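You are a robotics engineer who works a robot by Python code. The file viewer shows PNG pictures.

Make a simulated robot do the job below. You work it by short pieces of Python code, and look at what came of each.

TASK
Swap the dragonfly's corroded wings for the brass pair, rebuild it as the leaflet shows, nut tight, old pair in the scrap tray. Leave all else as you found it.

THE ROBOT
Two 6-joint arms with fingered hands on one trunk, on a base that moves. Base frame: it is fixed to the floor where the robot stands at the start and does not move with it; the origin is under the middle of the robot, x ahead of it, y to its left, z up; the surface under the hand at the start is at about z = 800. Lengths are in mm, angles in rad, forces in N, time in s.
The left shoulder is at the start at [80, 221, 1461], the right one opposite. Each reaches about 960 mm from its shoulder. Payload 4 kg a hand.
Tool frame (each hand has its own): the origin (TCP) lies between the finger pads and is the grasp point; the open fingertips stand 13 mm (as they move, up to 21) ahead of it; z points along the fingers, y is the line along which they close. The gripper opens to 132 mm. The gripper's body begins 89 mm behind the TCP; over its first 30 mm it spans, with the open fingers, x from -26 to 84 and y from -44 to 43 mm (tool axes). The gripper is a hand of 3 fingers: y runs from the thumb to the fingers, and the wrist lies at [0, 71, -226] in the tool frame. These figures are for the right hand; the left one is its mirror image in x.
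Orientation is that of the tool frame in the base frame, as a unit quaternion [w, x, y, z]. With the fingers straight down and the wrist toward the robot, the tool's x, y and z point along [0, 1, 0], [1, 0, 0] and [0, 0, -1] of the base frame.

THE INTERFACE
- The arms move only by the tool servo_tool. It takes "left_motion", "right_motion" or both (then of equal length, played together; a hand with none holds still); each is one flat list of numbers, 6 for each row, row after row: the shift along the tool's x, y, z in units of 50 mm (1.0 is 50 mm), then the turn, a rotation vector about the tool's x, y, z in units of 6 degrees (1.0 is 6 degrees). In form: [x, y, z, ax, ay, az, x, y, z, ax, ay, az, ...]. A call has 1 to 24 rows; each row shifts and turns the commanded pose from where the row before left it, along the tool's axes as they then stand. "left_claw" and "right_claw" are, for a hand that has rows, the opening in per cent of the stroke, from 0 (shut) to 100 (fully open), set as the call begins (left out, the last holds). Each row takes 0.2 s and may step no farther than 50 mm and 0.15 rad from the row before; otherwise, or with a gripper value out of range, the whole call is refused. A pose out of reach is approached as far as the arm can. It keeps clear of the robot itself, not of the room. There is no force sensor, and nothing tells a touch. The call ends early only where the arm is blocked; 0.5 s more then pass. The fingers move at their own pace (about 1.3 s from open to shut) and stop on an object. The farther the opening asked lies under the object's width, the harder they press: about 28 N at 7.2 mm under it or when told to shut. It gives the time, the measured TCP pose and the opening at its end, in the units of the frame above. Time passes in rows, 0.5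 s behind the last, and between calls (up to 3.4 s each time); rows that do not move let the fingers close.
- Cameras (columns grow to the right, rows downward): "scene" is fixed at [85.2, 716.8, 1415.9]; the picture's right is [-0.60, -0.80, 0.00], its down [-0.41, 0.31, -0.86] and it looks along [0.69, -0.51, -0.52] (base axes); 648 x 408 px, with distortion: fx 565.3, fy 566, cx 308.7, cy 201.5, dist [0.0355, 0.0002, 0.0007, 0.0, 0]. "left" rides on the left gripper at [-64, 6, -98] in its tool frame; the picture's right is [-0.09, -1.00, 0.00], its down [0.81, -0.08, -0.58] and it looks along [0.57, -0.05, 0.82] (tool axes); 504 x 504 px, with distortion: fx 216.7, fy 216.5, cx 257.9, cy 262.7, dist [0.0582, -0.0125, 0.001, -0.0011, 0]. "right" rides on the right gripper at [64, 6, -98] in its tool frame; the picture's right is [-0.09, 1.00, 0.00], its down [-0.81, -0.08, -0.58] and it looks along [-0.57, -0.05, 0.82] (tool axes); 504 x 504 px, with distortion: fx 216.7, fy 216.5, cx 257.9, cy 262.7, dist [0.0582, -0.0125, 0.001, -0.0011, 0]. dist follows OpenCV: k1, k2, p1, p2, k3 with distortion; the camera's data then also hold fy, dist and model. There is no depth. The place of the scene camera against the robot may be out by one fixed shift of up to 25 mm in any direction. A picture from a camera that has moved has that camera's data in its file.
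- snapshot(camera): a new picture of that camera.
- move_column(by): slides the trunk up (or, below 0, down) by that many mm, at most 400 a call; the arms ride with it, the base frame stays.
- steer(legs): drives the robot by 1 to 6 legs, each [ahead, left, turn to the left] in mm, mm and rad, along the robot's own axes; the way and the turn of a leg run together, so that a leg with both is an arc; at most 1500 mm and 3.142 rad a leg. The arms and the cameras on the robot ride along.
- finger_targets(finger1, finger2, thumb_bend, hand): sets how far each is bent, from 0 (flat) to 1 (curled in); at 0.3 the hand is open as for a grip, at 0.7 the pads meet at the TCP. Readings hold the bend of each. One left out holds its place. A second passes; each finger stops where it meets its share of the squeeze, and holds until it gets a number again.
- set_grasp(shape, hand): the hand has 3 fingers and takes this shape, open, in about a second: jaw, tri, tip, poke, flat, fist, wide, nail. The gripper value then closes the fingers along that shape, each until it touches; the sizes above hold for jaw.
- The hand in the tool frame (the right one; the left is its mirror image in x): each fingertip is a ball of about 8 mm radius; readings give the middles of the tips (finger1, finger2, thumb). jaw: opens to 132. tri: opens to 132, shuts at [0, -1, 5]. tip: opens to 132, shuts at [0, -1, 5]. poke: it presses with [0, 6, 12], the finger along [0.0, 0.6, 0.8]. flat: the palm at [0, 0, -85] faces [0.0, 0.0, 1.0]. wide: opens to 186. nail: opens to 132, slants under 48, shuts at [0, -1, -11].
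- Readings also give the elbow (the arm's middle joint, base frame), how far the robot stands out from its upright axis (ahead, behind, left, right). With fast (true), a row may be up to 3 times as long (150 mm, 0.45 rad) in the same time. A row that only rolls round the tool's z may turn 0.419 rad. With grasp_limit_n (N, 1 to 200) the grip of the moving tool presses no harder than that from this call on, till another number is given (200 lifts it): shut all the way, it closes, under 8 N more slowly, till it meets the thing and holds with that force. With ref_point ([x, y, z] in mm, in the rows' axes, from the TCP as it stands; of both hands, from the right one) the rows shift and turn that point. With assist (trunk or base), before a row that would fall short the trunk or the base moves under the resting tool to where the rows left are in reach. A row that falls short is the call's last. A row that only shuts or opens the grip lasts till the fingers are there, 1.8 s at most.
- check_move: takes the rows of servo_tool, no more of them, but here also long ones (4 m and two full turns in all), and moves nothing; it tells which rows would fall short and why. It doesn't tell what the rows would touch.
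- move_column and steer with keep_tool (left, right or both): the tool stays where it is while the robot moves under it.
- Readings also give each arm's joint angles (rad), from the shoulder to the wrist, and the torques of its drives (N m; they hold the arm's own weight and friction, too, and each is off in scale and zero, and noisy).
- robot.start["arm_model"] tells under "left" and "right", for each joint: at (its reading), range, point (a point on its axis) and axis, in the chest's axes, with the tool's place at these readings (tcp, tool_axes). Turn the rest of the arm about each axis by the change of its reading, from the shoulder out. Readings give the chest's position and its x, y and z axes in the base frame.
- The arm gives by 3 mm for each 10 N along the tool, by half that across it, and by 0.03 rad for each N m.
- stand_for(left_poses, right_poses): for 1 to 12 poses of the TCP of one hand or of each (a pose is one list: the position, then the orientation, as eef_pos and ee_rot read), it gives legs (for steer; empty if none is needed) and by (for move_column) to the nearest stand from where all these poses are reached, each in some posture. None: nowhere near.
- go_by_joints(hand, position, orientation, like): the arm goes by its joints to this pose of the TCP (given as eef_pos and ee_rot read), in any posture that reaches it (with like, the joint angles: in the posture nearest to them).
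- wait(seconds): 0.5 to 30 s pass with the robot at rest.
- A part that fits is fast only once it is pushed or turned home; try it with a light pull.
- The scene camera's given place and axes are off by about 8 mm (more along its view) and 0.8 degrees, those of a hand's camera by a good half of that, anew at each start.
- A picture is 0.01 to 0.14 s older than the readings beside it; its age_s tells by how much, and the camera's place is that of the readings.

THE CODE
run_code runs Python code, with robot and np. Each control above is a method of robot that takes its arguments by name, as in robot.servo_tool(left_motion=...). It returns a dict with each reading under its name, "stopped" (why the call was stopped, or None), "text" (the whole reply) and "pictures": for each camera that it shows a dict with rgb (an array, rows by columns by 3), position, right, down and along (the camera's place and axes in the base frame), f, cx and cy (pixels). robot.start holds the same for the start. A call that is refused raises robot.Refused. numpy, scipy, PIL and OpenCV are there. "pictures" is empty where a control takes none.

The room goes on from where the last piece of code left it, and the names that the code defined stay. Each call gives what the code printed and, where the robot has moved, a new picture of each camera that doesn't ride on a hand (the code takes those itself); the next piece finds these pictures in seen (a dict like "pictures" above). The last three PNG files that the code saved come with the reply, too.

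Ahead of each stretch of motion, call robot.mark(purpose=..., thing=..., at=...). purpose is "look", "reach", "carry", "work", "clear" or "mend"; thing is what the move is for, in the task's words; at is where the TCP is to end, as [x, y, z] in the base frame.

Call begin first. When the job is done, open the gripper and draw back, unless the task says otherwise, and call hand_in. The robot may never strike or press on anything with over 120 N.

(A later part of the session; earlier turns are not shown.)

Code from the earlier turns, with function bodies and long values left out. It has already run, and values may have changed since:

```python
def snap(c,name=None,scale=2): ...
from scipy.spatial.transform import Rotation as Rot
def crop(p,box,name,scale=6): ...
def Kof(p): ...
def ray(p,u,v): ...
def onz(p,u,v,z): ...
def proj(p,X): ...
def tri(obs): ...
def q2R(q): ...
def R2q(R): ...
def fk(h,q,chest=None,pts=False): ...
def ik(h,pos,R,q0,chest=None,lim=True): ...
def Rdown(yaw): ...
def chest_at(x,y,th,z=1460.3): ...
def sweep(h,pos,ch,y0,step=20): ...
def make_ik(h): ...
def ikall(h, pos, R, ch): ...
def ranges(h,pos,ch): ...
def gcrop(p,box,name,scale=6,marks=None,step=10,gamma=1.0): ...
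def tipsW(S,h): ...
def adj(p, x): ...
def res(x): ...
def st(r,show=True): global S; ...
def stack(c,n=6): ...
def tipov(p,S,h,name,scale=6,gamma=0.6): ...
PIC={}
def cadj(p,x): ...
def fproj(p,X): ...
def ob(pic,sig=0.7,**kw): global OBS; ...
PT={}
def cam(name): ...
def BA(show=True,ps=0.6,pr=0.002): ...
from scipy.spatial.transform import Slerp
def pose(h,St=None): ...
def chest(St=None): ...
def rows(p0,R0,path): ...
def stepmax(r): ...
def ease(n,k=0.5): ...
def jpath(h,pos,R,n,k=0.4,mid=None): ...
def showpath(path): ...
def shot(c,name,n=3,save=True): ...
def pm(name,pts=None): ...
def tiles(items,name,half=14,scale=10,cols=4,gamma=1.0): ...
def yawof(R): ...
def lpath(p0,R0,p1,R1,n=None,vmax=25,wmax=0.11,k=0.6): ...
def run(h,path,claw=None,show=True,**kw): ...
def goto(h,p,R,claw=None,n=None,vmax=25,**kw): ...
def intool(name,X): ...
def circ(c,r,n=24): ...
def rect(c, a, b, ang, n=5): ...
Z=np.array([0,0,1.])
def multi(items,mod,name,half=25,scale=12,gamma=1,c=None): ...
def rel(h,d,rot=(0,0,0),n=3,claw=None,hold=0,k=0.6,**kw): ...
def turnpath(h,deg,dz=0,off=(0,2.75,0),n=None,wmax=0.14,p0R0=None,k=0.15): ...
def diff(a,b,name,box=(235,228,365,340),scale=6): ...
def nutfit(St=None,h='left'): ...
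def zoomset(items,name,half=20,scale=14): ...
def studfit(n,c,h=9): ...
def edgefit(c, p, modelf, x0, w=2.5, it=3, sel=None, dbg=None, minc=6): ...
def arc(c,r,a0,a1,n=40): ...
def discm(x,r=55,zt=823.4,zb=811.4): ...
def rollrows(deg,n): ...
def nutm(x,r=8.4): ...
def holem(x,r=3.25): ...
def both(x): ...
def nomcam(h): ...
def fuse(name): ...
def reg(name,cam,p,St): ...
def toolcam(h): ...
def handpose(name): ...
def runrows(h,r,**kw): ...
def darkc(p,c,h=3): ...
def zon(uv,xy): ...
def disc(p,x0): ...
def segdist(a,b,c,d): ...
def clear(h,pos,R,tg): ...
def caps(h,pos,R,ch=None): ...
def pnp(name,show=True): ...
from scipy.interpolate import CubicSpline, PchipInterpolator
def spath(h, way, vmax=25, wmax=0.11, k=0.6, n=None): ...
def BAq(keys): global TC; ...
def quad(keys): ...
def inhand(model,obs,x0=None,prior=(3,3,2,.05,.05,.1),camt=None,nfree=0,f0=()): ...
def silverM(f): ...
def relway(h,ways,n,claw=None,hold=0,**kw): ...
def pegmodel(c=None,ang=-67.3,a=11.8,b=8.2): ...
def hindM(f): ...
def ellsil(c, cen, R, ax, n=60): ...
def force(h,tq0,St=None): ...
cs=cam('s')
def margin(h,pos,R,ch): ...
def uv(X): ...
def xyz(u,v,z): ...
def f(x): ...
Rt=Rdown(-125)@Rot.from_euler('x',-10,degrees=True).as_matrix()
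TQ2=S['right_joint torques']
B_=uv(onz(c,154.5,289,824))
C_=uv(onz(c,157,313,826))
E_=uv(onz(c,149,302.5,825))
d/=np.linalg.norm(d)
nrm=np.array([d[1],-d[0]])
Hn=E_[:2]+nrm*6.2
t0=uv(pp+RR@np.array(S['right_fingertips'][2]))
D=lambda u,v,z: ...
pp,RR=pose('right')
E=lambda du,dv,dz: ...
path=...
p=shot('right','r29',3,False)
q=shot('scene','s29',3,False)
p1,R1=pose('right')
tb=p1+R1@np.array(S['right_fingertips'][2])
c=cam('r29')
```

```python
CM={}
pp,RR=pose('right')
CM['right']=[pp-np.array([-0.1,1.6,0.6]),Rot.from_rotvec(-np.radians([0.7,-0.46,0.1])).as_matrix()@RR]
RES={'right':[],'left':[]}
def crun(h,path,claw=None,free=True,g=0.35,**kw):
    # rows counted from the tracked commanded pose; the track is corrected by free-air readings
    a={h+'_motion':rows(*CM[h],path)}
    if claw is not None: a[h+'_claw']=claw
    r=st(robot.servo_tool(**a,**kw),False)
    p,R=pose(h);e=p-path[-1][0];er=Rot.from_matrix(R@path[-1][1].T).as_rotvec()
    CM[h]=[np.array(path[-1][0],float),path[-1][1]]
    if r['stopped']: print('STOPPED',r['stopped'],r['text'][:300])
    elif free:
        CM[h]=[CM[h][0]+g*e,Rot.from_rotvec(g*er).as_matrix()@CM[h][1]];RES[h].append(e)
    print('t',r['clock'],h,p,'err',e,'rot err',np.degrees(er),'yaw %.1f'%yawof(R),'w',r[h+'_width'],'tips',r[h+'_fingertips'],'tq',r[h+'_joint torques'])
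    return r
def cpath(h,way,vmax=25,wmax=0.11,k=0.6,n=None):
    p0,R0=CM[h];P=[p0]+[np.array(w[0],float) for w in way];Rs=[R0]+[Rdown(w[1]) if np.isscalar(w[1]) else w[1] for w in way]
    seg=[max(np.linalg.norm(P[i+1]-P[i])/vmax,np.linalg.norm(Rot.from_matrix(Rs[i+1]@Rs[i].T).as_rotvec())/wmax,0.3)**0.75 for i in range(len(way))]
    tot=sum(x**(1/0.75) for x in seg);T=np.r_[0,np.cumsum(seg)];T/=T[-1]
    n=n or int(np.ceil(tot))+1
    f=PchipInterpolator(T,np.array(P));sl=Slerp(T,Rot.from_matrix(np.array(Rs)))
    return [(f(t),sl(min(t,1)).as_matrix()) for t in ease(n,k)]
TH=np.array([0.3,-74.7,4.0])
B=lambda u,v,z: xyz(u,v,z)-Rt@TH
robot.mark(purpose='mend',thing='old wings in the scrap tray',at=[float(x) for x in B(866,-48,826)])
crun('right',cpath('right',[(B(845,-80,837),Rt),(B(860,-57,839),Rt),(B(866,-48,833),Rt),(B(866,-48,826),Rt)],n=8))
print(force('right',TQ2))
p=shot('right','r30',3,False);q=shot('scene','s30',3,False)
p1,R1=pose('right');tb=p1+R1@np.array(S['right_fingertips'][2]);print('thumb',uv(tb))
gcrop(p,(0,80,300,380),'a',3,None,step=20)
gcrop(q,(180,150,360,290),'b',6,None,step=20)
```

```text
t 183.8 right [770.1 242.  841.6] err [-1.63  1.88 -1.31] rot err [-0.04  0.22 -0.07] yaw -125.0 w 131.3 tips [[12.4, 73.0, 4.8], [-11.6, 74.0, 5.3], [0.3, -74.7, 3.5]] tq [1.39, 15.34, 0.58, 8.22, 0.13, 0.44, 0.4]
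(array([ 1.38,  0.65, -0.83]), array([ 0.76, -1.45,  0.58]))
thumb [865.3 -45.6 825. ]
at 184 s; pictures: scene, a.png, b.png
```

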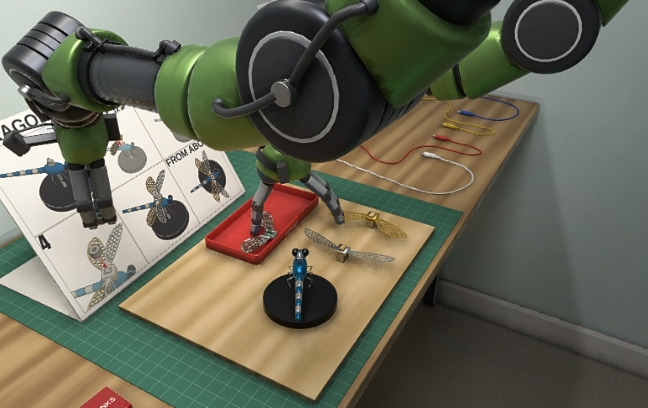

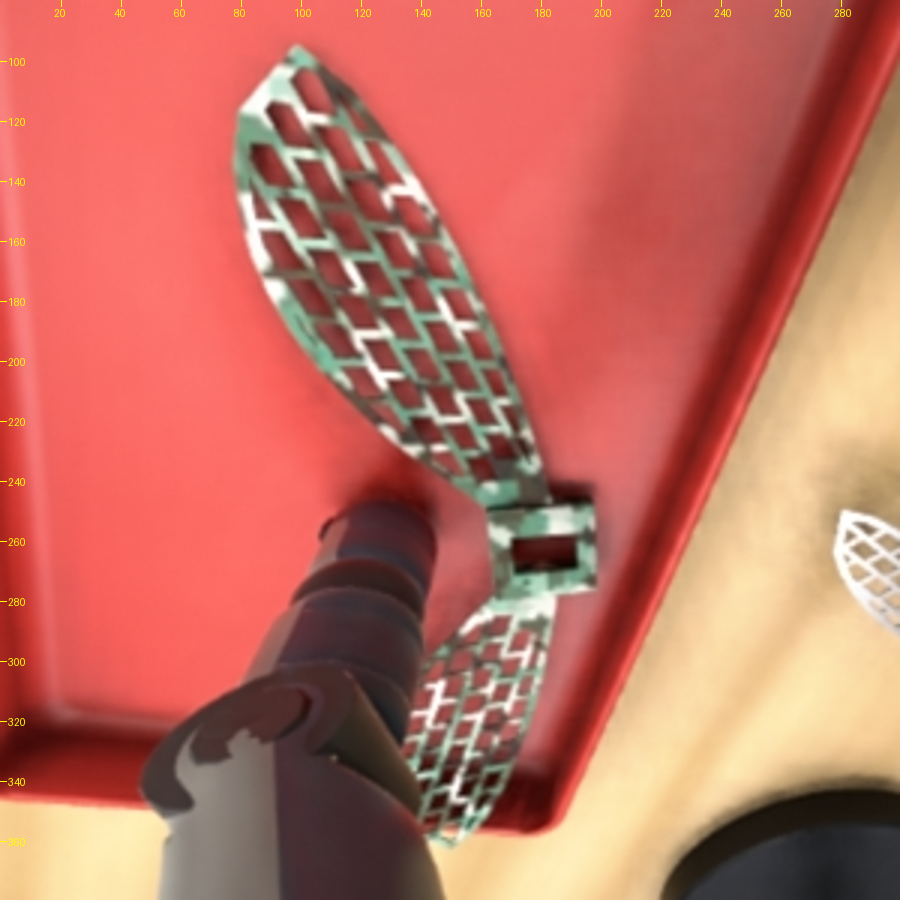

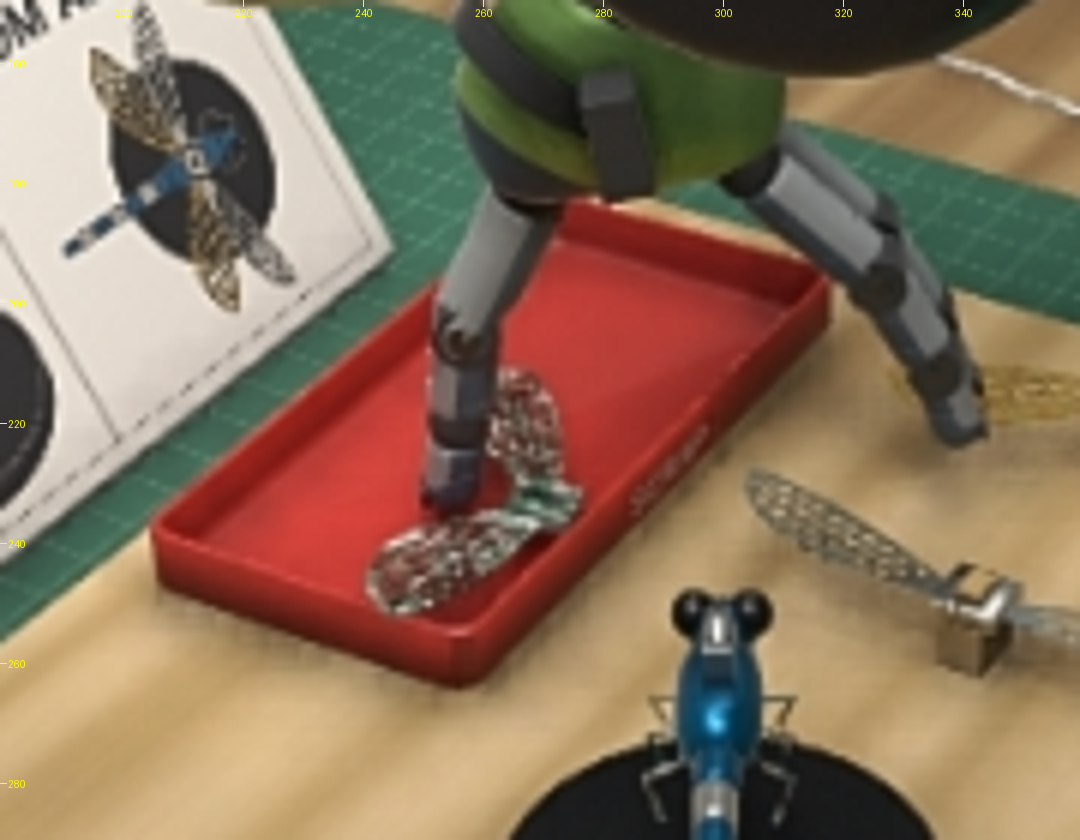

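```python
robot.mark(purpose='mend',thing='old wings in the scrap tray',at=[float(x) for x in B(867,-86,824.3)])
crun('right',cpath('right',[(B(865.5,-55,824.3),Rt),(B(867,-86,824.0),Rt)],n=8),free=False)
print(force('right',TQ2))
p=shot('right','r31',3,False);q=shot('scene','s31',3,False)
p1,R1=pose('right');tb=p1+R1@np.array(S['right_fingertips'][2]);print('thumb',uv(tb))
gcrop(p,(0,80,300,380),'a',3,None,step=20)
gcrop(q,(180,150,360,290),'b',6,None,step=20)
```

```text
t 185.9 right [786.6 207.4 839.6] err [-1.13  1.76 -1.31] rot err [0.27 0.02 0.08] yaw -124.9 w 131.4 tips [[12.4, 73.0, 4.8], [-11.6, 74.0, 5.3], [0.3, -75.9, 3.8]] tq [2.32, 13.6, 0.39, 8.19, -0.24, 0.09, 0.49]
(array([-0.06, -1.78,  0.42]), array([ 0.97,  1.54, -0.16]))
thumb [867.7 -83.1 822.9]
at 186 s; pictures: scene, a.png, b.png
```

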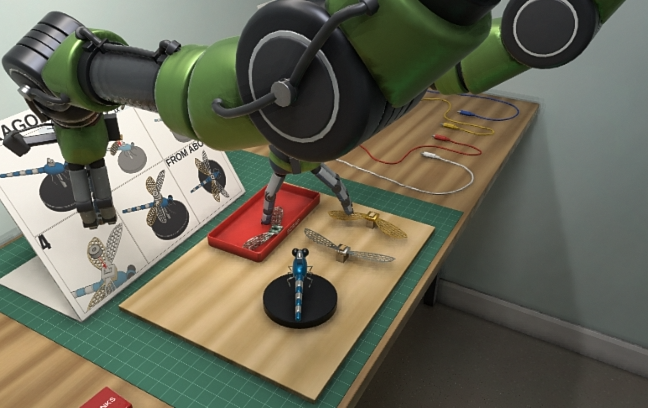

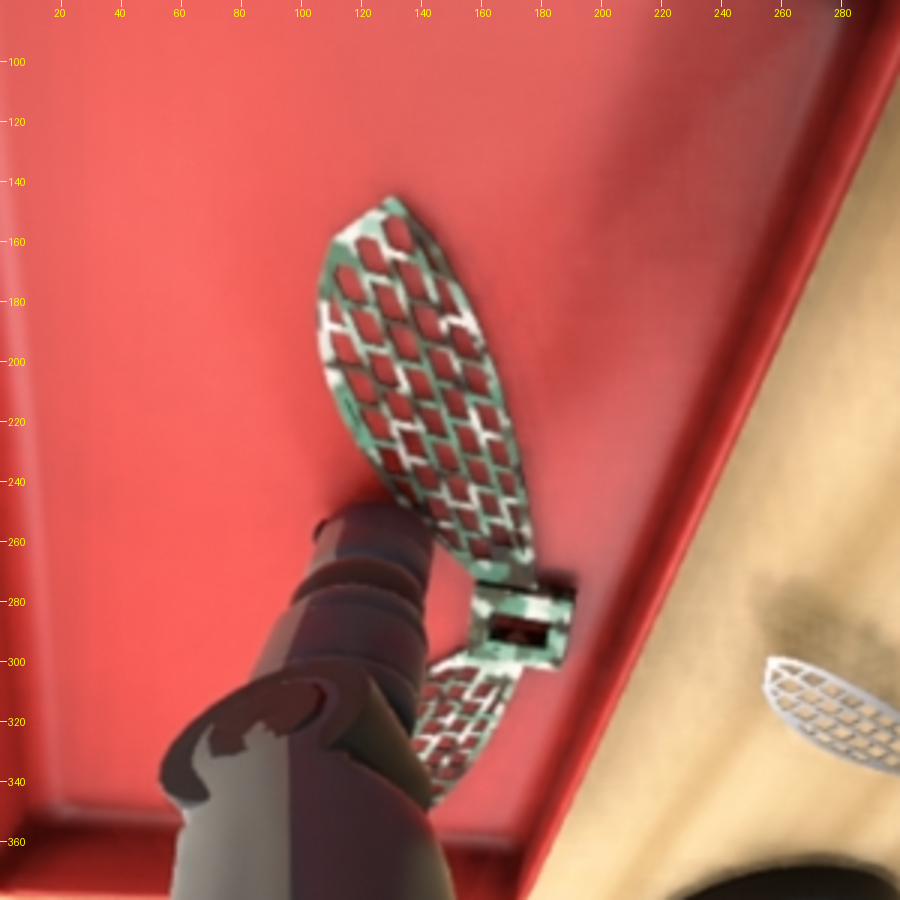

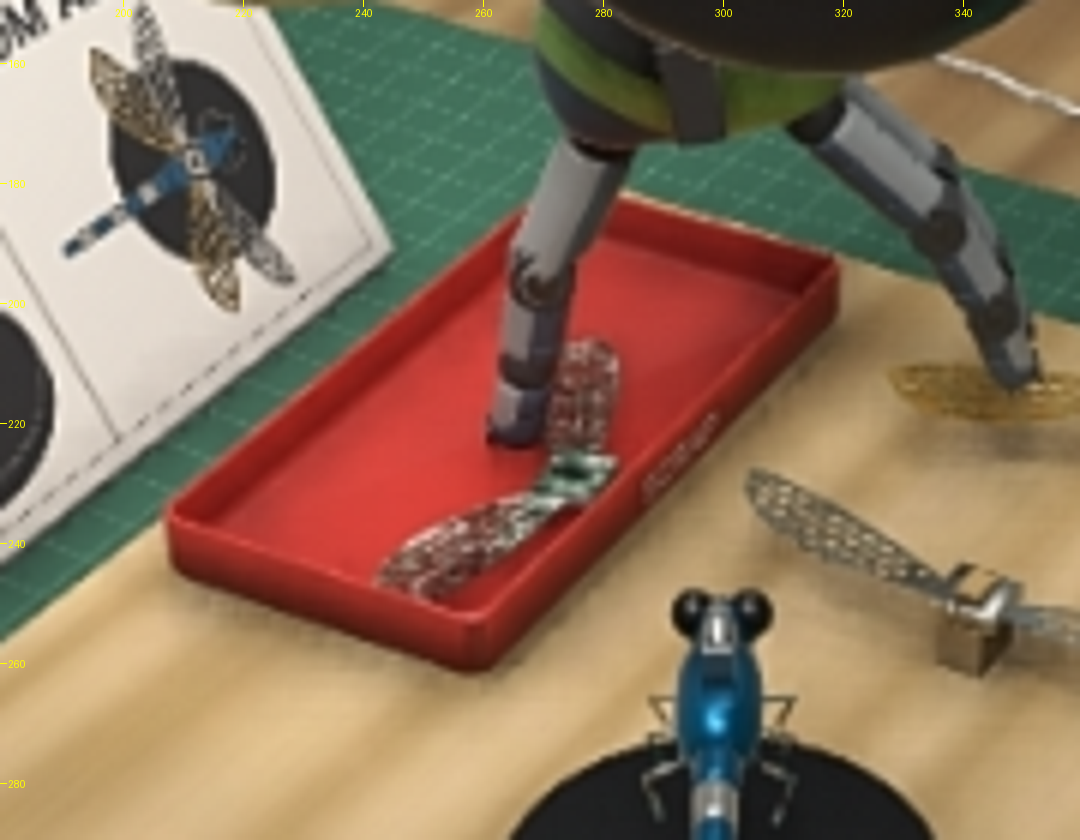

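```python
tiles([('r31',(173,287)),('r31',(130,152)),(q,(275,228)),(q,(250,243))],'a',half=22,scale=11,cols=2,gamma=0.8)
c=cam('r31')
for a,b in [((157,273.5),(272,224.8)),((191,277),(282.5,226)),((186.5,303),(279,232)),((173,289.5),(275,228.3))]:
    X,e=tri([(c,*a),(cs,*b)]);print(uv(X),np.round(e,1))
for px in [(259,252),(207.5,235),(319,193.5)]: print('rim',uv(onz(cs,*px,832)))
x=inhand(hindM,dict(F=(130.5,144.5),A=(157,273.5),B=(191,277),C=(186.5,303),D=(155.5,299,1.5)),x0=[-10,-48,12,0,0,0.],prior=(30,30,30,.3,.3,.5))
p,R=PIC['r31']['pose'];Hh=p+R@x[:3];Rw=R@Rot.from_rotvec(x[3:6]).as_matrix();print('hub',uv(Hh),'F',uv(Hh+Rw@np.array(hindM([])['F'])),'N',uv(Hh+Rw@np.array(hindM([])['N'])))
```

```text
[850.9 -78.9 821. ] [0.2 0.2]
[831.6 -83.5 822.2] [0.2 0.2]
[827.2 -63.1 823.4] [0.8 0.8]
[839.1 -70.5 822.4] [0.2 0.2]
rim [817.7  11.7 832. ]
rim [921.6  14.9 832. ]
rim [ 821.1 -199.7  832. ]
pos [-25.63 -58.55   7.62] rot [  8.85 -12.02  18.54] free [] sd [0.42 0.37 0.64] [2.71 1.71 0.84] res 1.7
hub [839.1 -70.4 821.5] F [ 879.1 -139.8  803.8] N [847.3  10.5 831.5]
at 186 s; pictures: a.png
```

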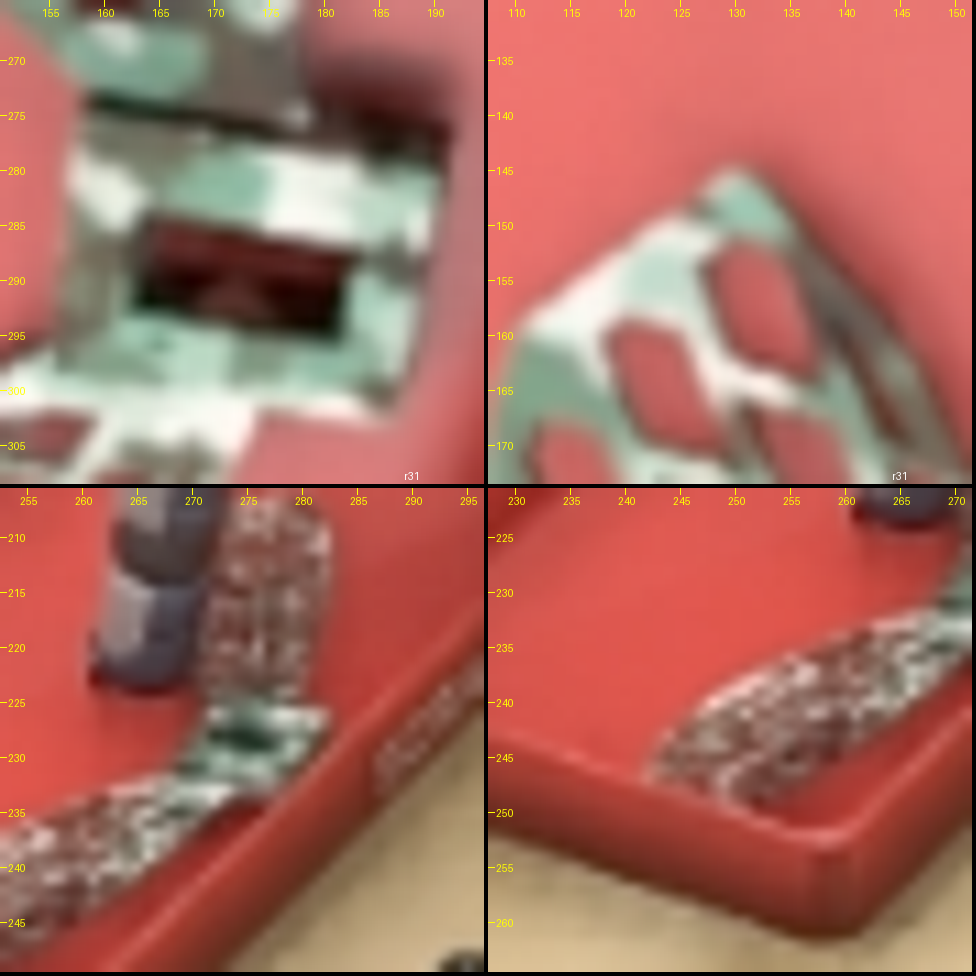

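```python
robot.mark(purpose='mend',thing='old wings in the scrap tray',at=[float(x) for x in B(868,-95,850)])
path=cpath('right',[(B(867.5,-98,824.3),Rt)],n=4)
path+=[(B(868,-97,826),Rt),(B(868.5,-96,832),Rt),(B(868,-96,842),Rt),(B(866,-97,850),Rt),(B(865,-98,853),Rt)]
crun('right',path)
p=shot('right','r32',3,False);q=shot('scene','s32',3,False)
gcrop(p,(0,80,300,380),'a',3,None,step=20)
gcrop(q,(180,150,360,290),'b',6,None,step=20)
```

```text
t 188.1 right [790.9 195.2 868.7] err [ 0.24  1.36 -1.21] rot err [-0.04  0.22 -0.07] yaw -125.0 w 131.3 tips [[12.4, 73.0, 4.8], [-11.6, 74.0, 5.3], [-0.1, -74.5, 3.7]] tq [1.68, 15.5, 0.21, 9.61, 0.05, 0.13, 0.47]
at 188 s; pictures: scene, a.png, b.png
```

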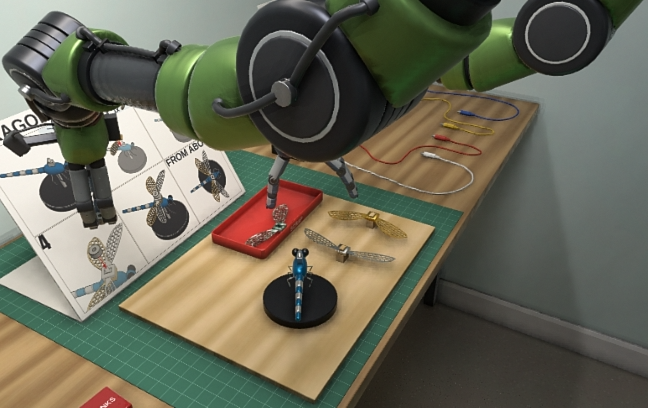

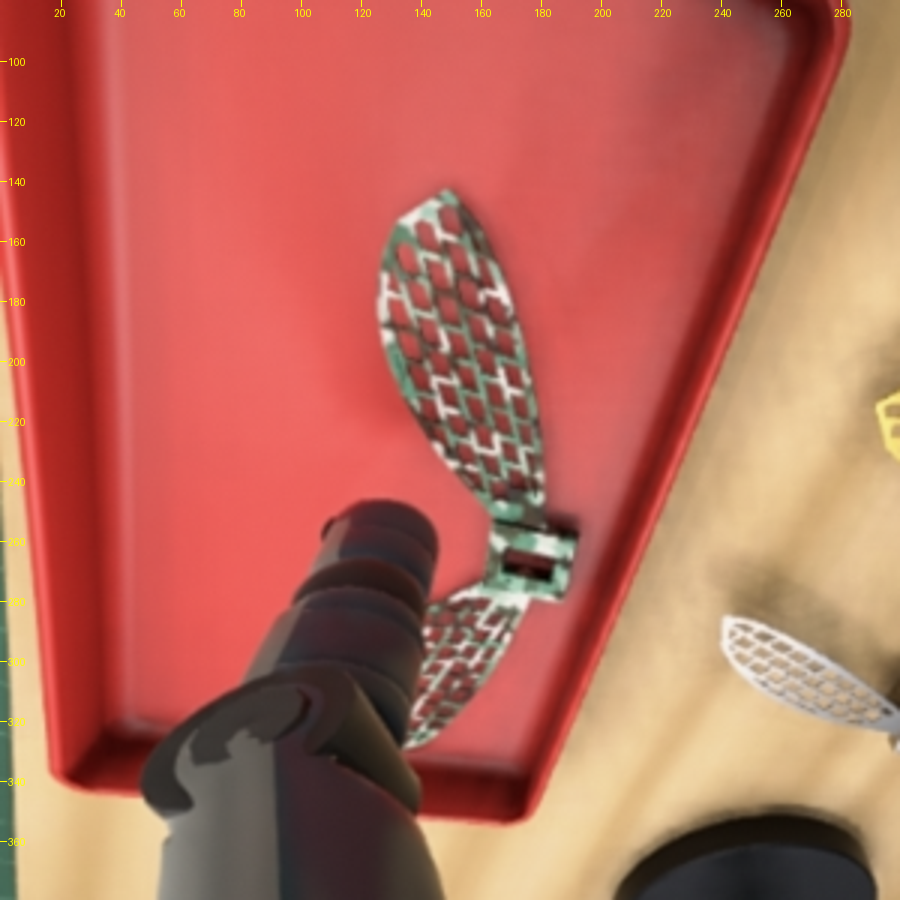

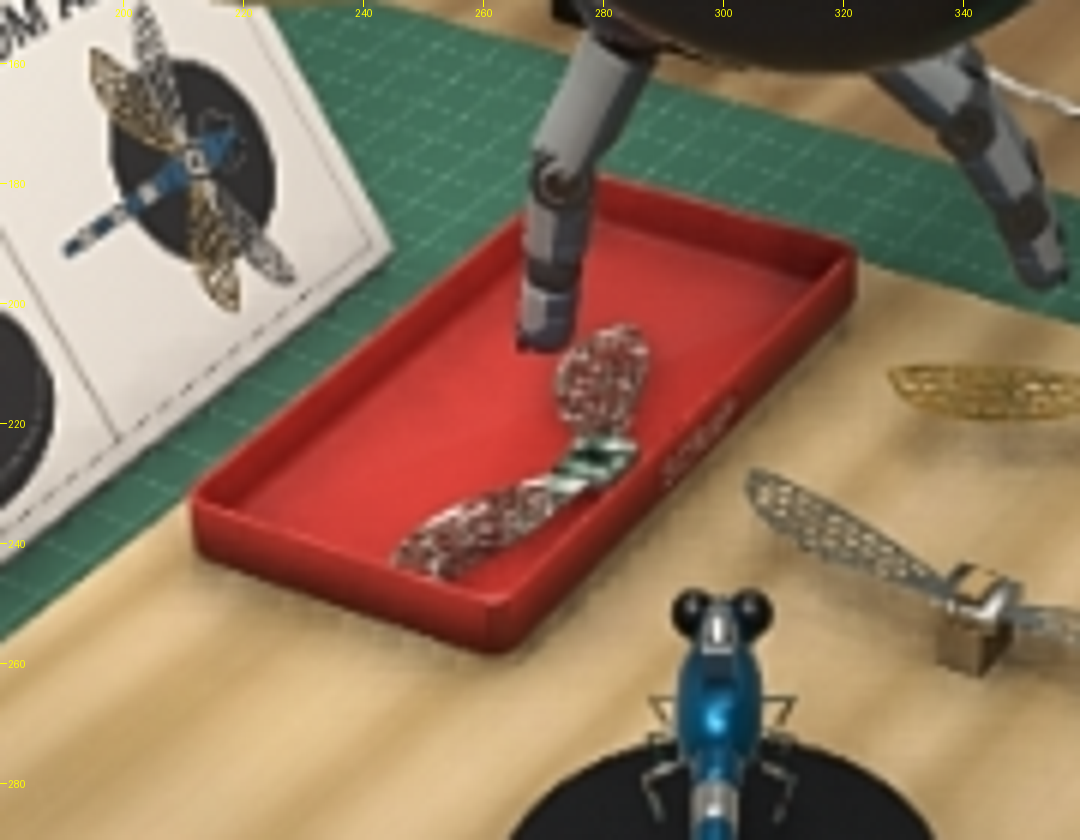

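```python
robot.mark(purpose='clear',thing='old wings in the scrap tray',at=[float(x) for x in CM['right'][0]+Z*27])
st(robot.move_column(by=27))
CM['right'][0]=CM['right'][0]+Z*27;print(pose('right')[0]-CM['right'][0],S['trunk travel left (down, up)'])
p=shot('right','r33',3,False);q=shot('scene','s33',3,False)
gcrop(p,(0,0,504,504),'a',2,None,step=50)
gcrop(q,(180,150,440,300),'b',5,None,step=20)
c=cam('r32')
for a,b in [((162.5,253.5),(275.5,222)),((192.5,258),(286,223.3)),((187,280),(282,229)),((175.5,267.5),(278.5,225.5)),((148.5,142.5),(285,203.3))]:
    X,e=tri([(c,*a),(cs,*b)]);print(uv(X),np.round(e,1))
for px in [(262.5,249),(211.5,232),(322,191.5)]: print('rim',uv(onz(cs,*px,832)))
```

```text
t 189.2 stopped None base [156.3, 175.2, 0.408] chest [162.3, 180.8, 1583.1]
left [771.4, 558.9, 1010.8] yaw 160.0 z [-0.001, 0.002, -1.0] w 10.6 jaw q [-0.12, 0.604, 0.0, 0.906, 0.48, -0.97, 2.337]
right [792.1, 195.0, 894.8] yaw -125.0 z [-0.104, -0.143, -0.984] w 131.3 jaw q [0.072, 0.318, 0.0, 1.047, 0.365, -0.956, 2.372]
[ 1.36  0.69 -1.69] [-838.0, 2.0]
[850.2 -88.9 821.5] [0.1 0.1]
[830.1 -92.9 822.9] [0.1 0.1]
[827.3 -73.  823.7] [0.9 0.9]
[838.8 -80.7 822.6] [0.3 0.3]
[ 871.9 -155.3  818.7] [0.9 0.9]
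rim [817.2   2.  832. ]
rim [921.2   4.4 832. ]
rim [ 819.7 -209.1  832. ]
at 189 s; pictures: scene, a.png, b.png
```

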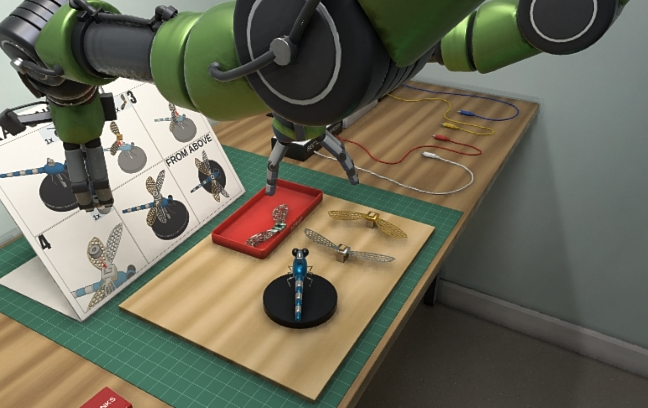

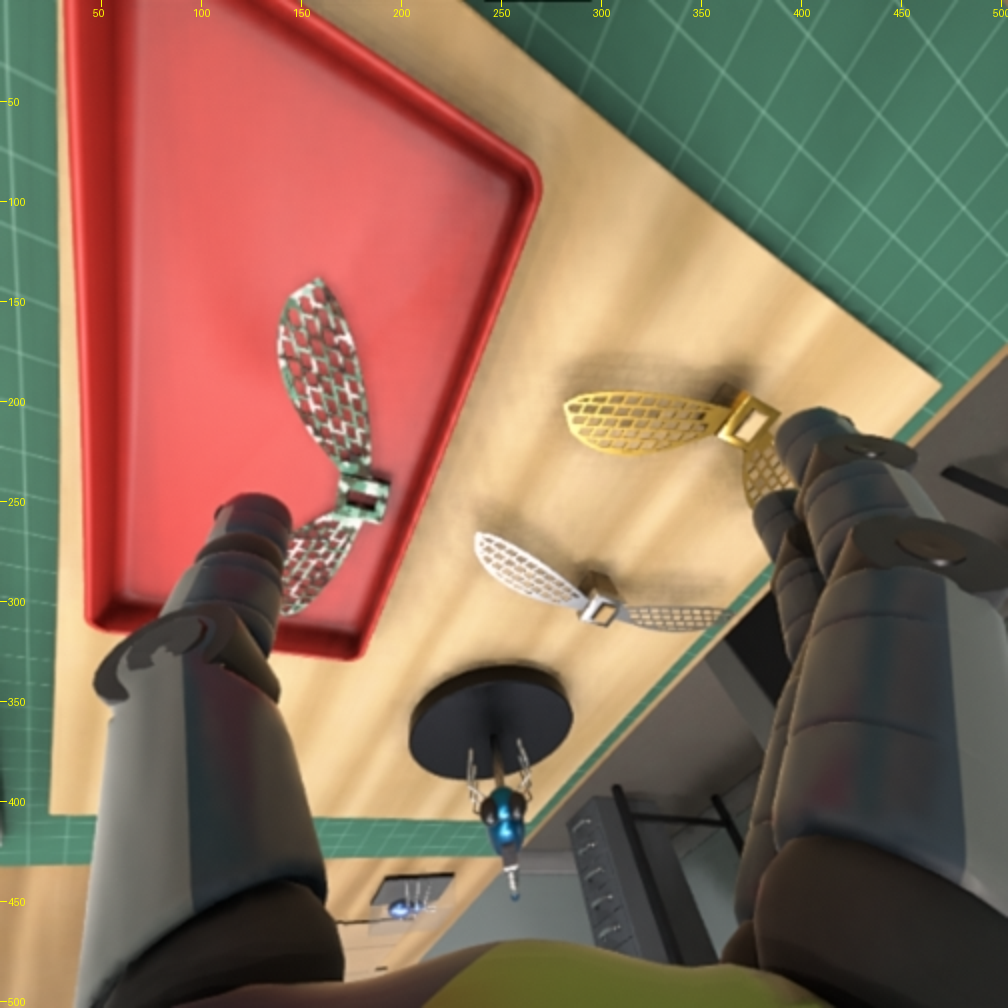

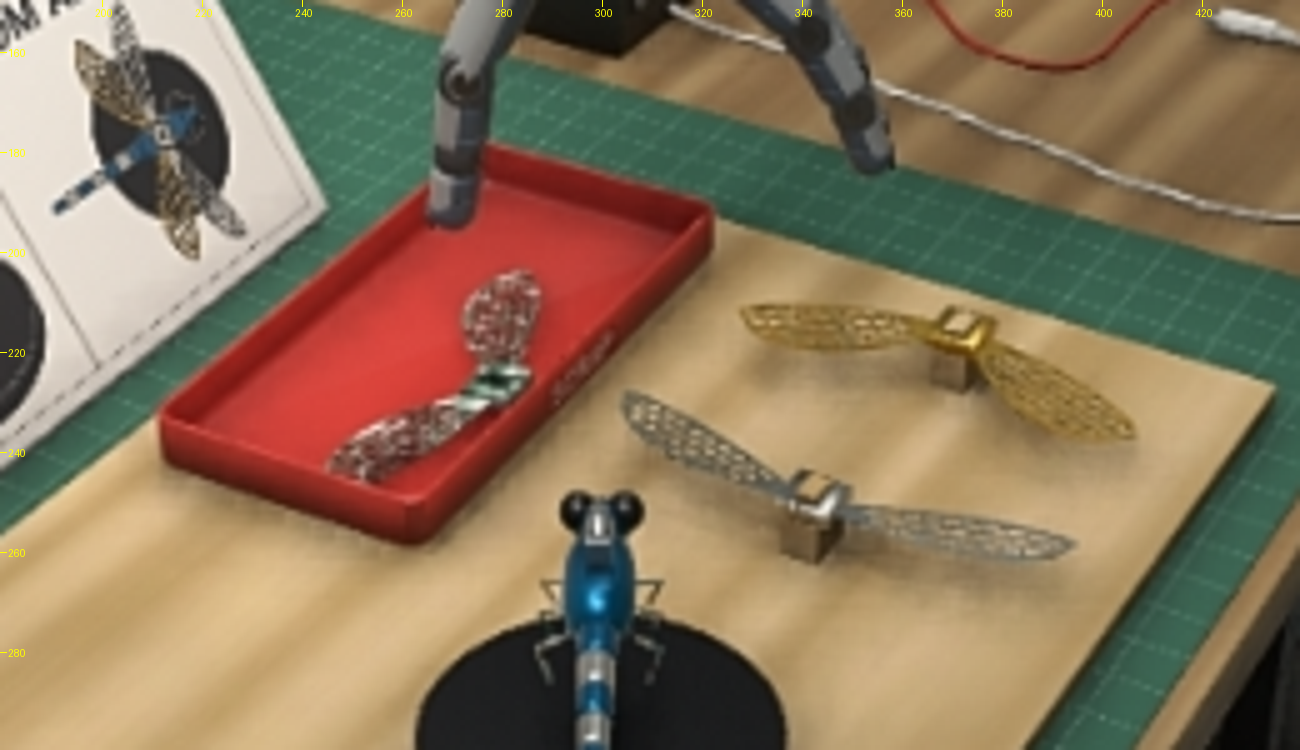

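```python
tg=np.array([PT['bpeg'][0]+0.8,PT['bpeg'][1]+0.4,860]);Rg=Rdown(-66.3)
print(margin('right',tg,Rg,chest()),margin('right',tg-Z*26,Rg,chest()))
robot.mark(purpose='reach',thing='brass wings',at=[float(x) for x in tg-Z*25])
p0,R0=CM['right']
path=cpath('right',[(np.array([735,135,885.]),Slerp([0,1],Rot.from_matrix([R0,Rg]))(0.75).as_matrix()),(tg,Rg)],n=12,k=0.5)
print(stepmax(rows(p0,R0,path)))
crun('right',path,claw=22,grasp_limit_n=12)
p=shot('right','r34',4,False);q=shot('scene','s34',3,False)
gcrop(p,(0,0,504,504),'a',2,None,step=50)
gcrop(p,(215,185,315,285),'b',9,None,step=5)
```

```text
[0.3, 0.2, 0.0, 1.08, 0.66, -1.53, 1.15] [0.3, 0.24, 0.0, 0.93, 0.66, -1.45, 1.09]
(np.float64(11.812908558969266), np.float64(0.11606731848050125))
t 192.2 right [714.7 116.2 858.5] err [-0.12  0.59 -1.5 ] rot err [0.2  0.16 0.2 ] yaw -66.1 w 30.0 tips [[12.1, 23.2, 4.7], [-11.4, 21.8, 4.9], [-0.4, -22.5, 3.4]] tq [0.48, 12.01, 0.66, 9.07, 0.3, -0.26, 0.44]
at 192 s; pictures: scene, a.png, b.png
```

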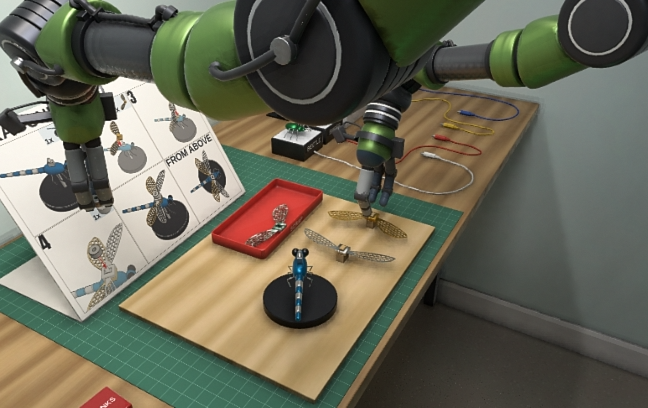

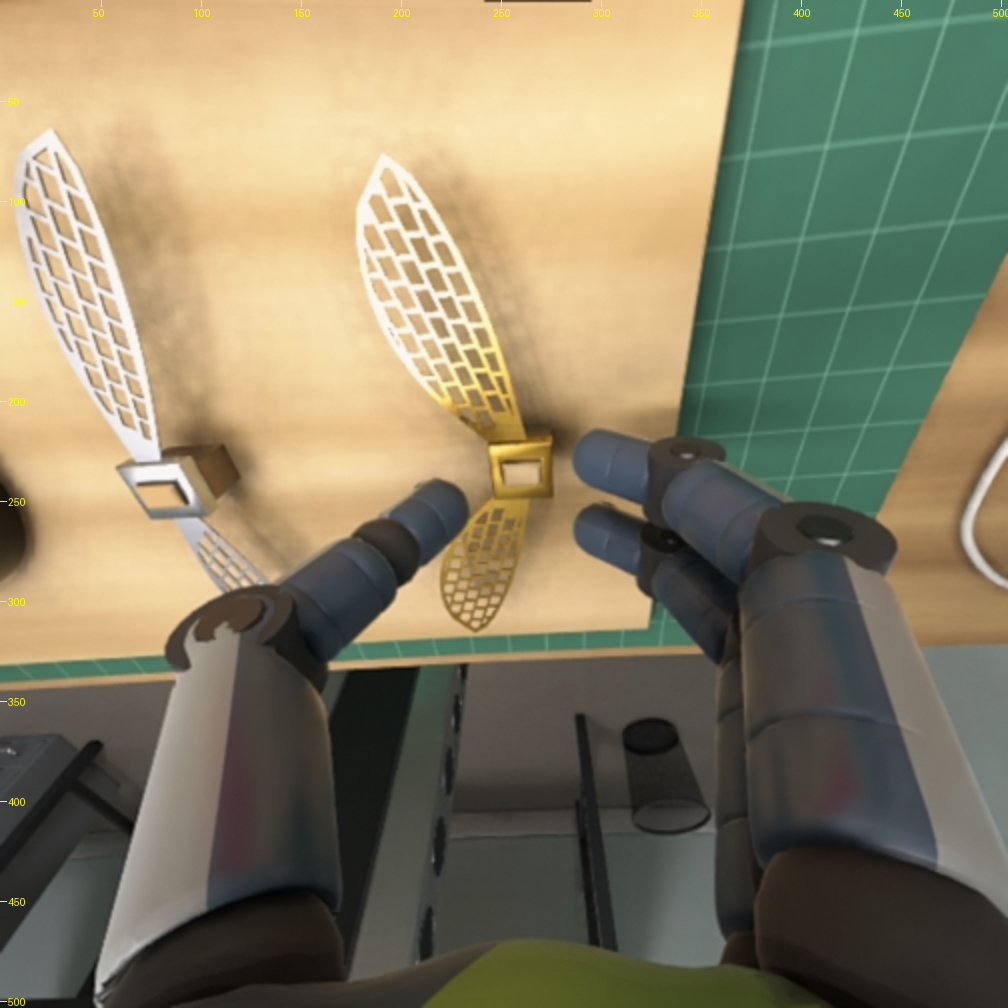

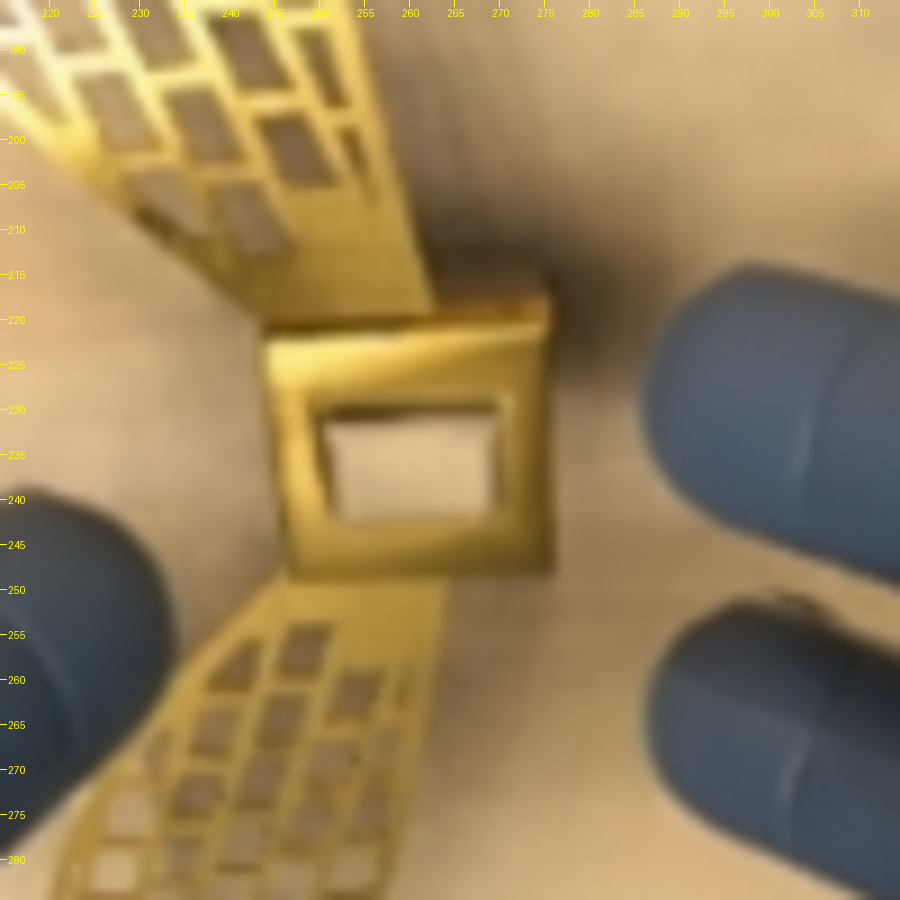

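```python
tiles([('r34',(192,82)),('r34',(237,310)),('r34',(25,70)),('r34',(80,244))],'a',half=22,scale=11,cols=2)
x=inhand(hindM,dict(F=(192,76.5),N=(237,315.3),A=(243.6,222.2),B=(275.3,220.8),C=(276.2,248.1),D=(246.5,249.1)),x0=[0,0,25,0,0,0.],prior=(30,30,30,.02,.02,.5))
p,R=PIC['r34']['pose'];print(p,pose('right')[0],CM['right'][0]);Hh=p+R@x[:3];Rw=R@Rot.from_rotvec(x[3:6]).as_matrix();print('hub',Hh,yawof(Rw))
x2=inhand(hindM,dict(F=(192,76.5),N=(237,315.3),A=(243.6,222.2),B=(275.3,220.8),C=(276.2,248.1),D=(246.5,249.1)),x0=[0,0,25,0,0,0.],prior=(30,30,.7,.01,.01,.5))
print('hub2',p+R@x2[:3])
```

```text
pos [-1.67  0.42 25.54] rot [-0.73  0.61  1.37] free [] sd [0.17 0.14 0.37] [0.94 0.4  0.17] res 0.9
[714.74 116.43 858.47] [714.7 116.2 858.5] [714.78 115.82 859.48]
hub [713.35 115.45 832.93] -67.52680693906208
pos [-1.66  0.43 25.52] rot [-0.37  0.53  1.38] free [] sd [0.15 0.14 0.3 ] [0.53 0.32 0.16] res 0.9
hub2 [713.37 115.44 832.95]
at 192 s; pictures: a.png
```

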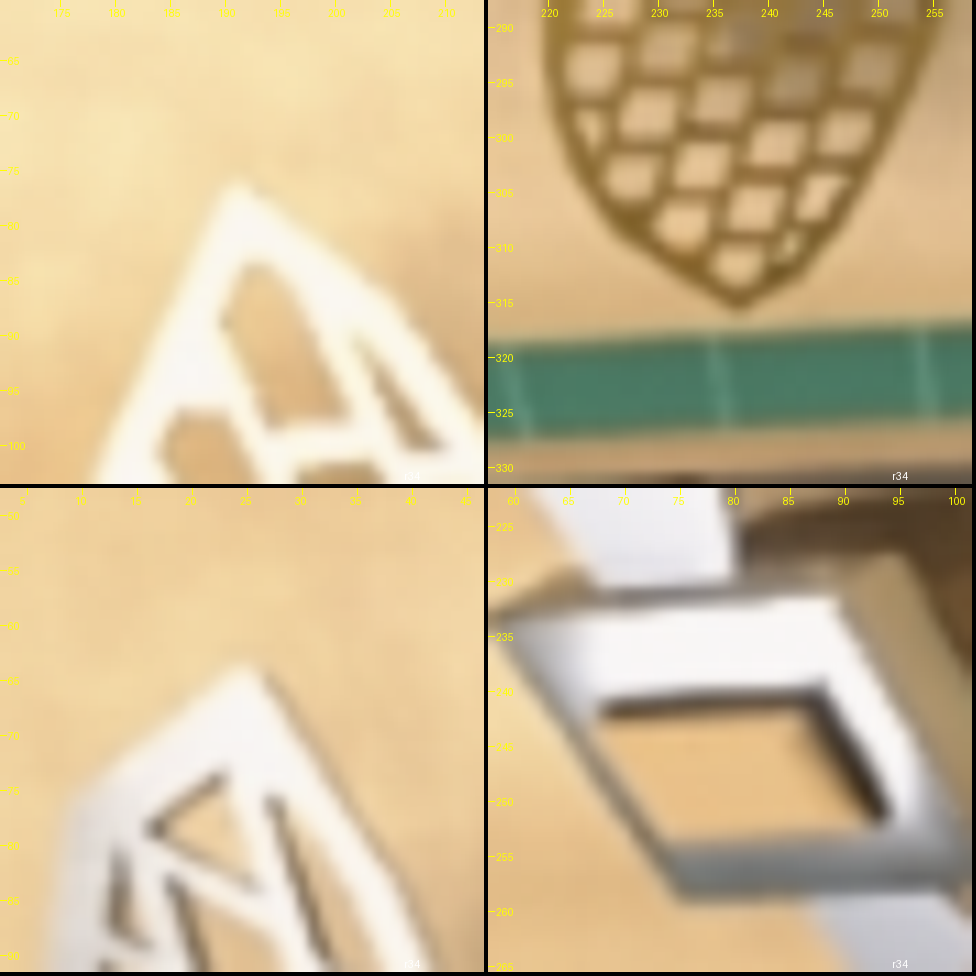

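```python
def crel(h,d,rot=(0,0,0),n=3,claw=None,hold=0,k=0.6,**kw):
    p,R=CM[h];path=lpath(p,R,p+R@np.array(d,float),R@Rot.from_rotvec(np.radians(rot)).as_matrix(),n,k=k)
    return crun(h,path+[path[-1]]*hold,claw,**kw)
crel('right',(-1.2,0.6,24.2),n=5)
TQ3=S['right_joint torques']
p=shot('right','r35',4,False)
tiles([('r35',(258,253)),('r35',(177,72)),('r35',(236,337))],'a',half=26,scale=9,cols=2)
gcrop(p,(120,40,380,360),'b',3,None,step=20)
```

```text
t 193.6 right [714.  113.4 836.8] err [ 0.1  -1.42  1.53] rot err [0.13 0.1  0.13] yaw -66.1 w 30.0 tips [[12.1, 23.2, 4.7], [-11.4, 21.8, 4.9], [-0.4, -22.5, 3.4]] tq [2.43, 11.58, 0.56, 7.91, 0.36, -0.15, 0.32]
at 194 s; pictures: scene, a.png, b.png
```

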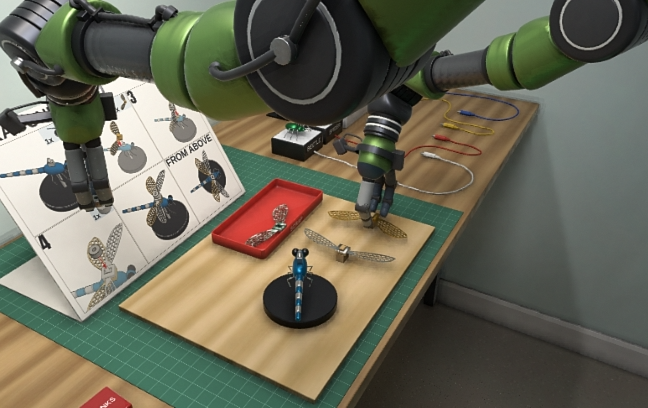

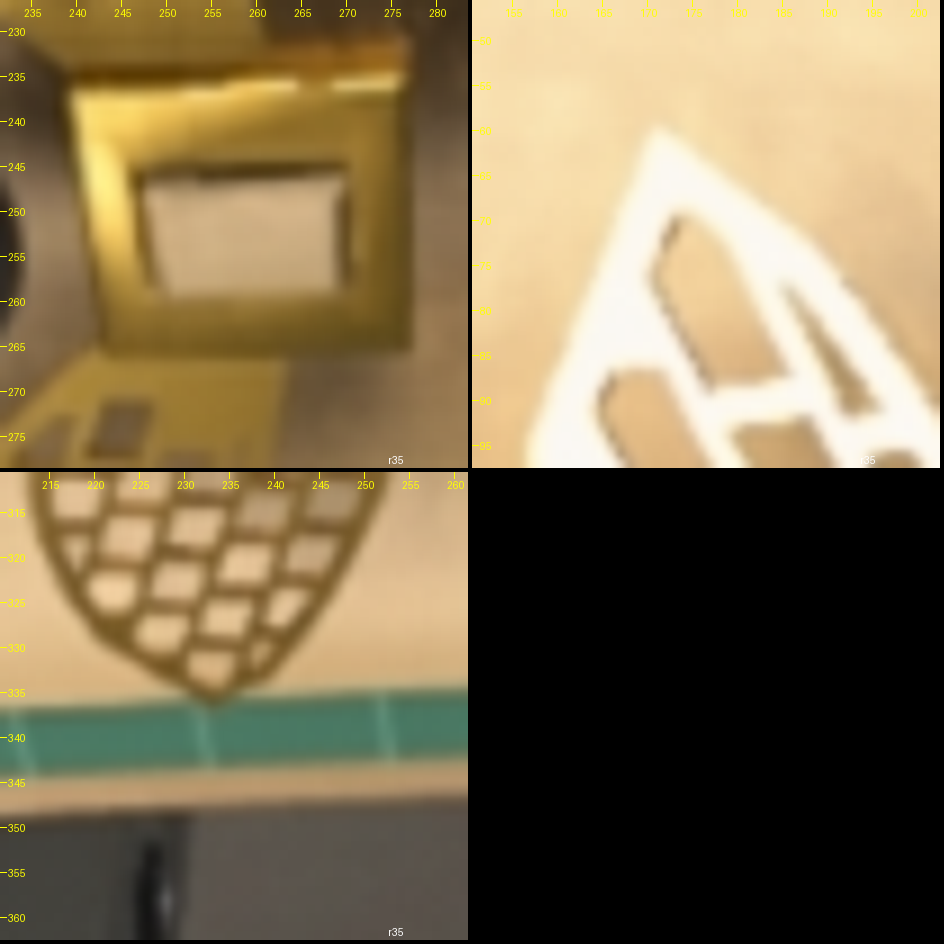

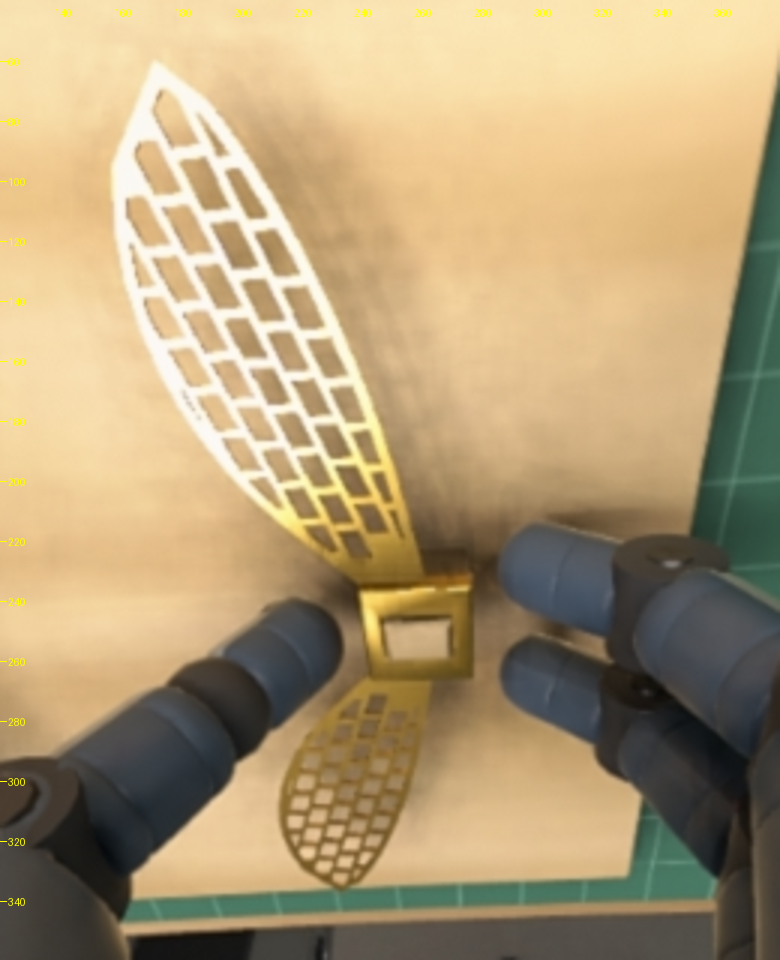

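```python
x=inhand(hindM,dict(F=(171,59.7),N=(233.3,336.3),A=(239,236.7),B=(276.3,235.6),C=(277,265.5),D=(243,266.2)),x0=[0,0,2,0,0,0.],prior=(30,30,30,.01,.01,.5))
print(PIC['r35']['pose'][0])
```

```text
pos [ 0.55 -0.45  2.58] rot [-0.56  0.76  1.34] free [] sd [0.13 0.12 0.25] [0.52 0.27 0.14] res 1.1
[713.4  113.62 836.41]
at 194 s; pictures: none, as the robot has not moved
```

```python
crel('right',(0.8,-0.3,1.5),n=1)
crun('right',[tuple(CM['right'])]*2,claw=0,grasp_limit_n=12,free=False)
p=shot('right','r36',4,False)
tiles([('r36',(258,253)),('r36',(177,72)),('r36',(236,330))],'a',half=26,scale=9,cols=2)
gcrop(p,(120,40,380,360),'b',3,None,step=20)
print(force('right',TQ3))
```

```text
t 194.2 right [714.8 115.1 834.2] err [ 0.26  0.18 -0.11] rot err [0.08 0.07 0.09] yaw -66.1 w 30.0 tips [[12.1, 23.2, 4.7], [-11.4, 21.8, 4.9], [-0.4, -22.5, 3.4]] tq [0.39, 12.64, 0.57, 7.5, 0.35, -0.22, 0.46]
t 195.4 right [714.9 115.  834.2] err [ 0.27  0.02 -0.07] rot err [0.06 0.04 0.06] yaw -66.1 w 18.3 tips [[13.0, 15.8, 5.0], [-12.2, 15.8, 4.9], [0.0, -16.2, 3.1]] tq [1.2, 12.67, 0.63, 8.28, 0.58, -0.2, 0.44]
(array([-0.2 ,  0.88,  1.43]), array([ 0.17, -0.89, -1.42]))
at 195 s; pictures: scene, a.png, b.png
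```

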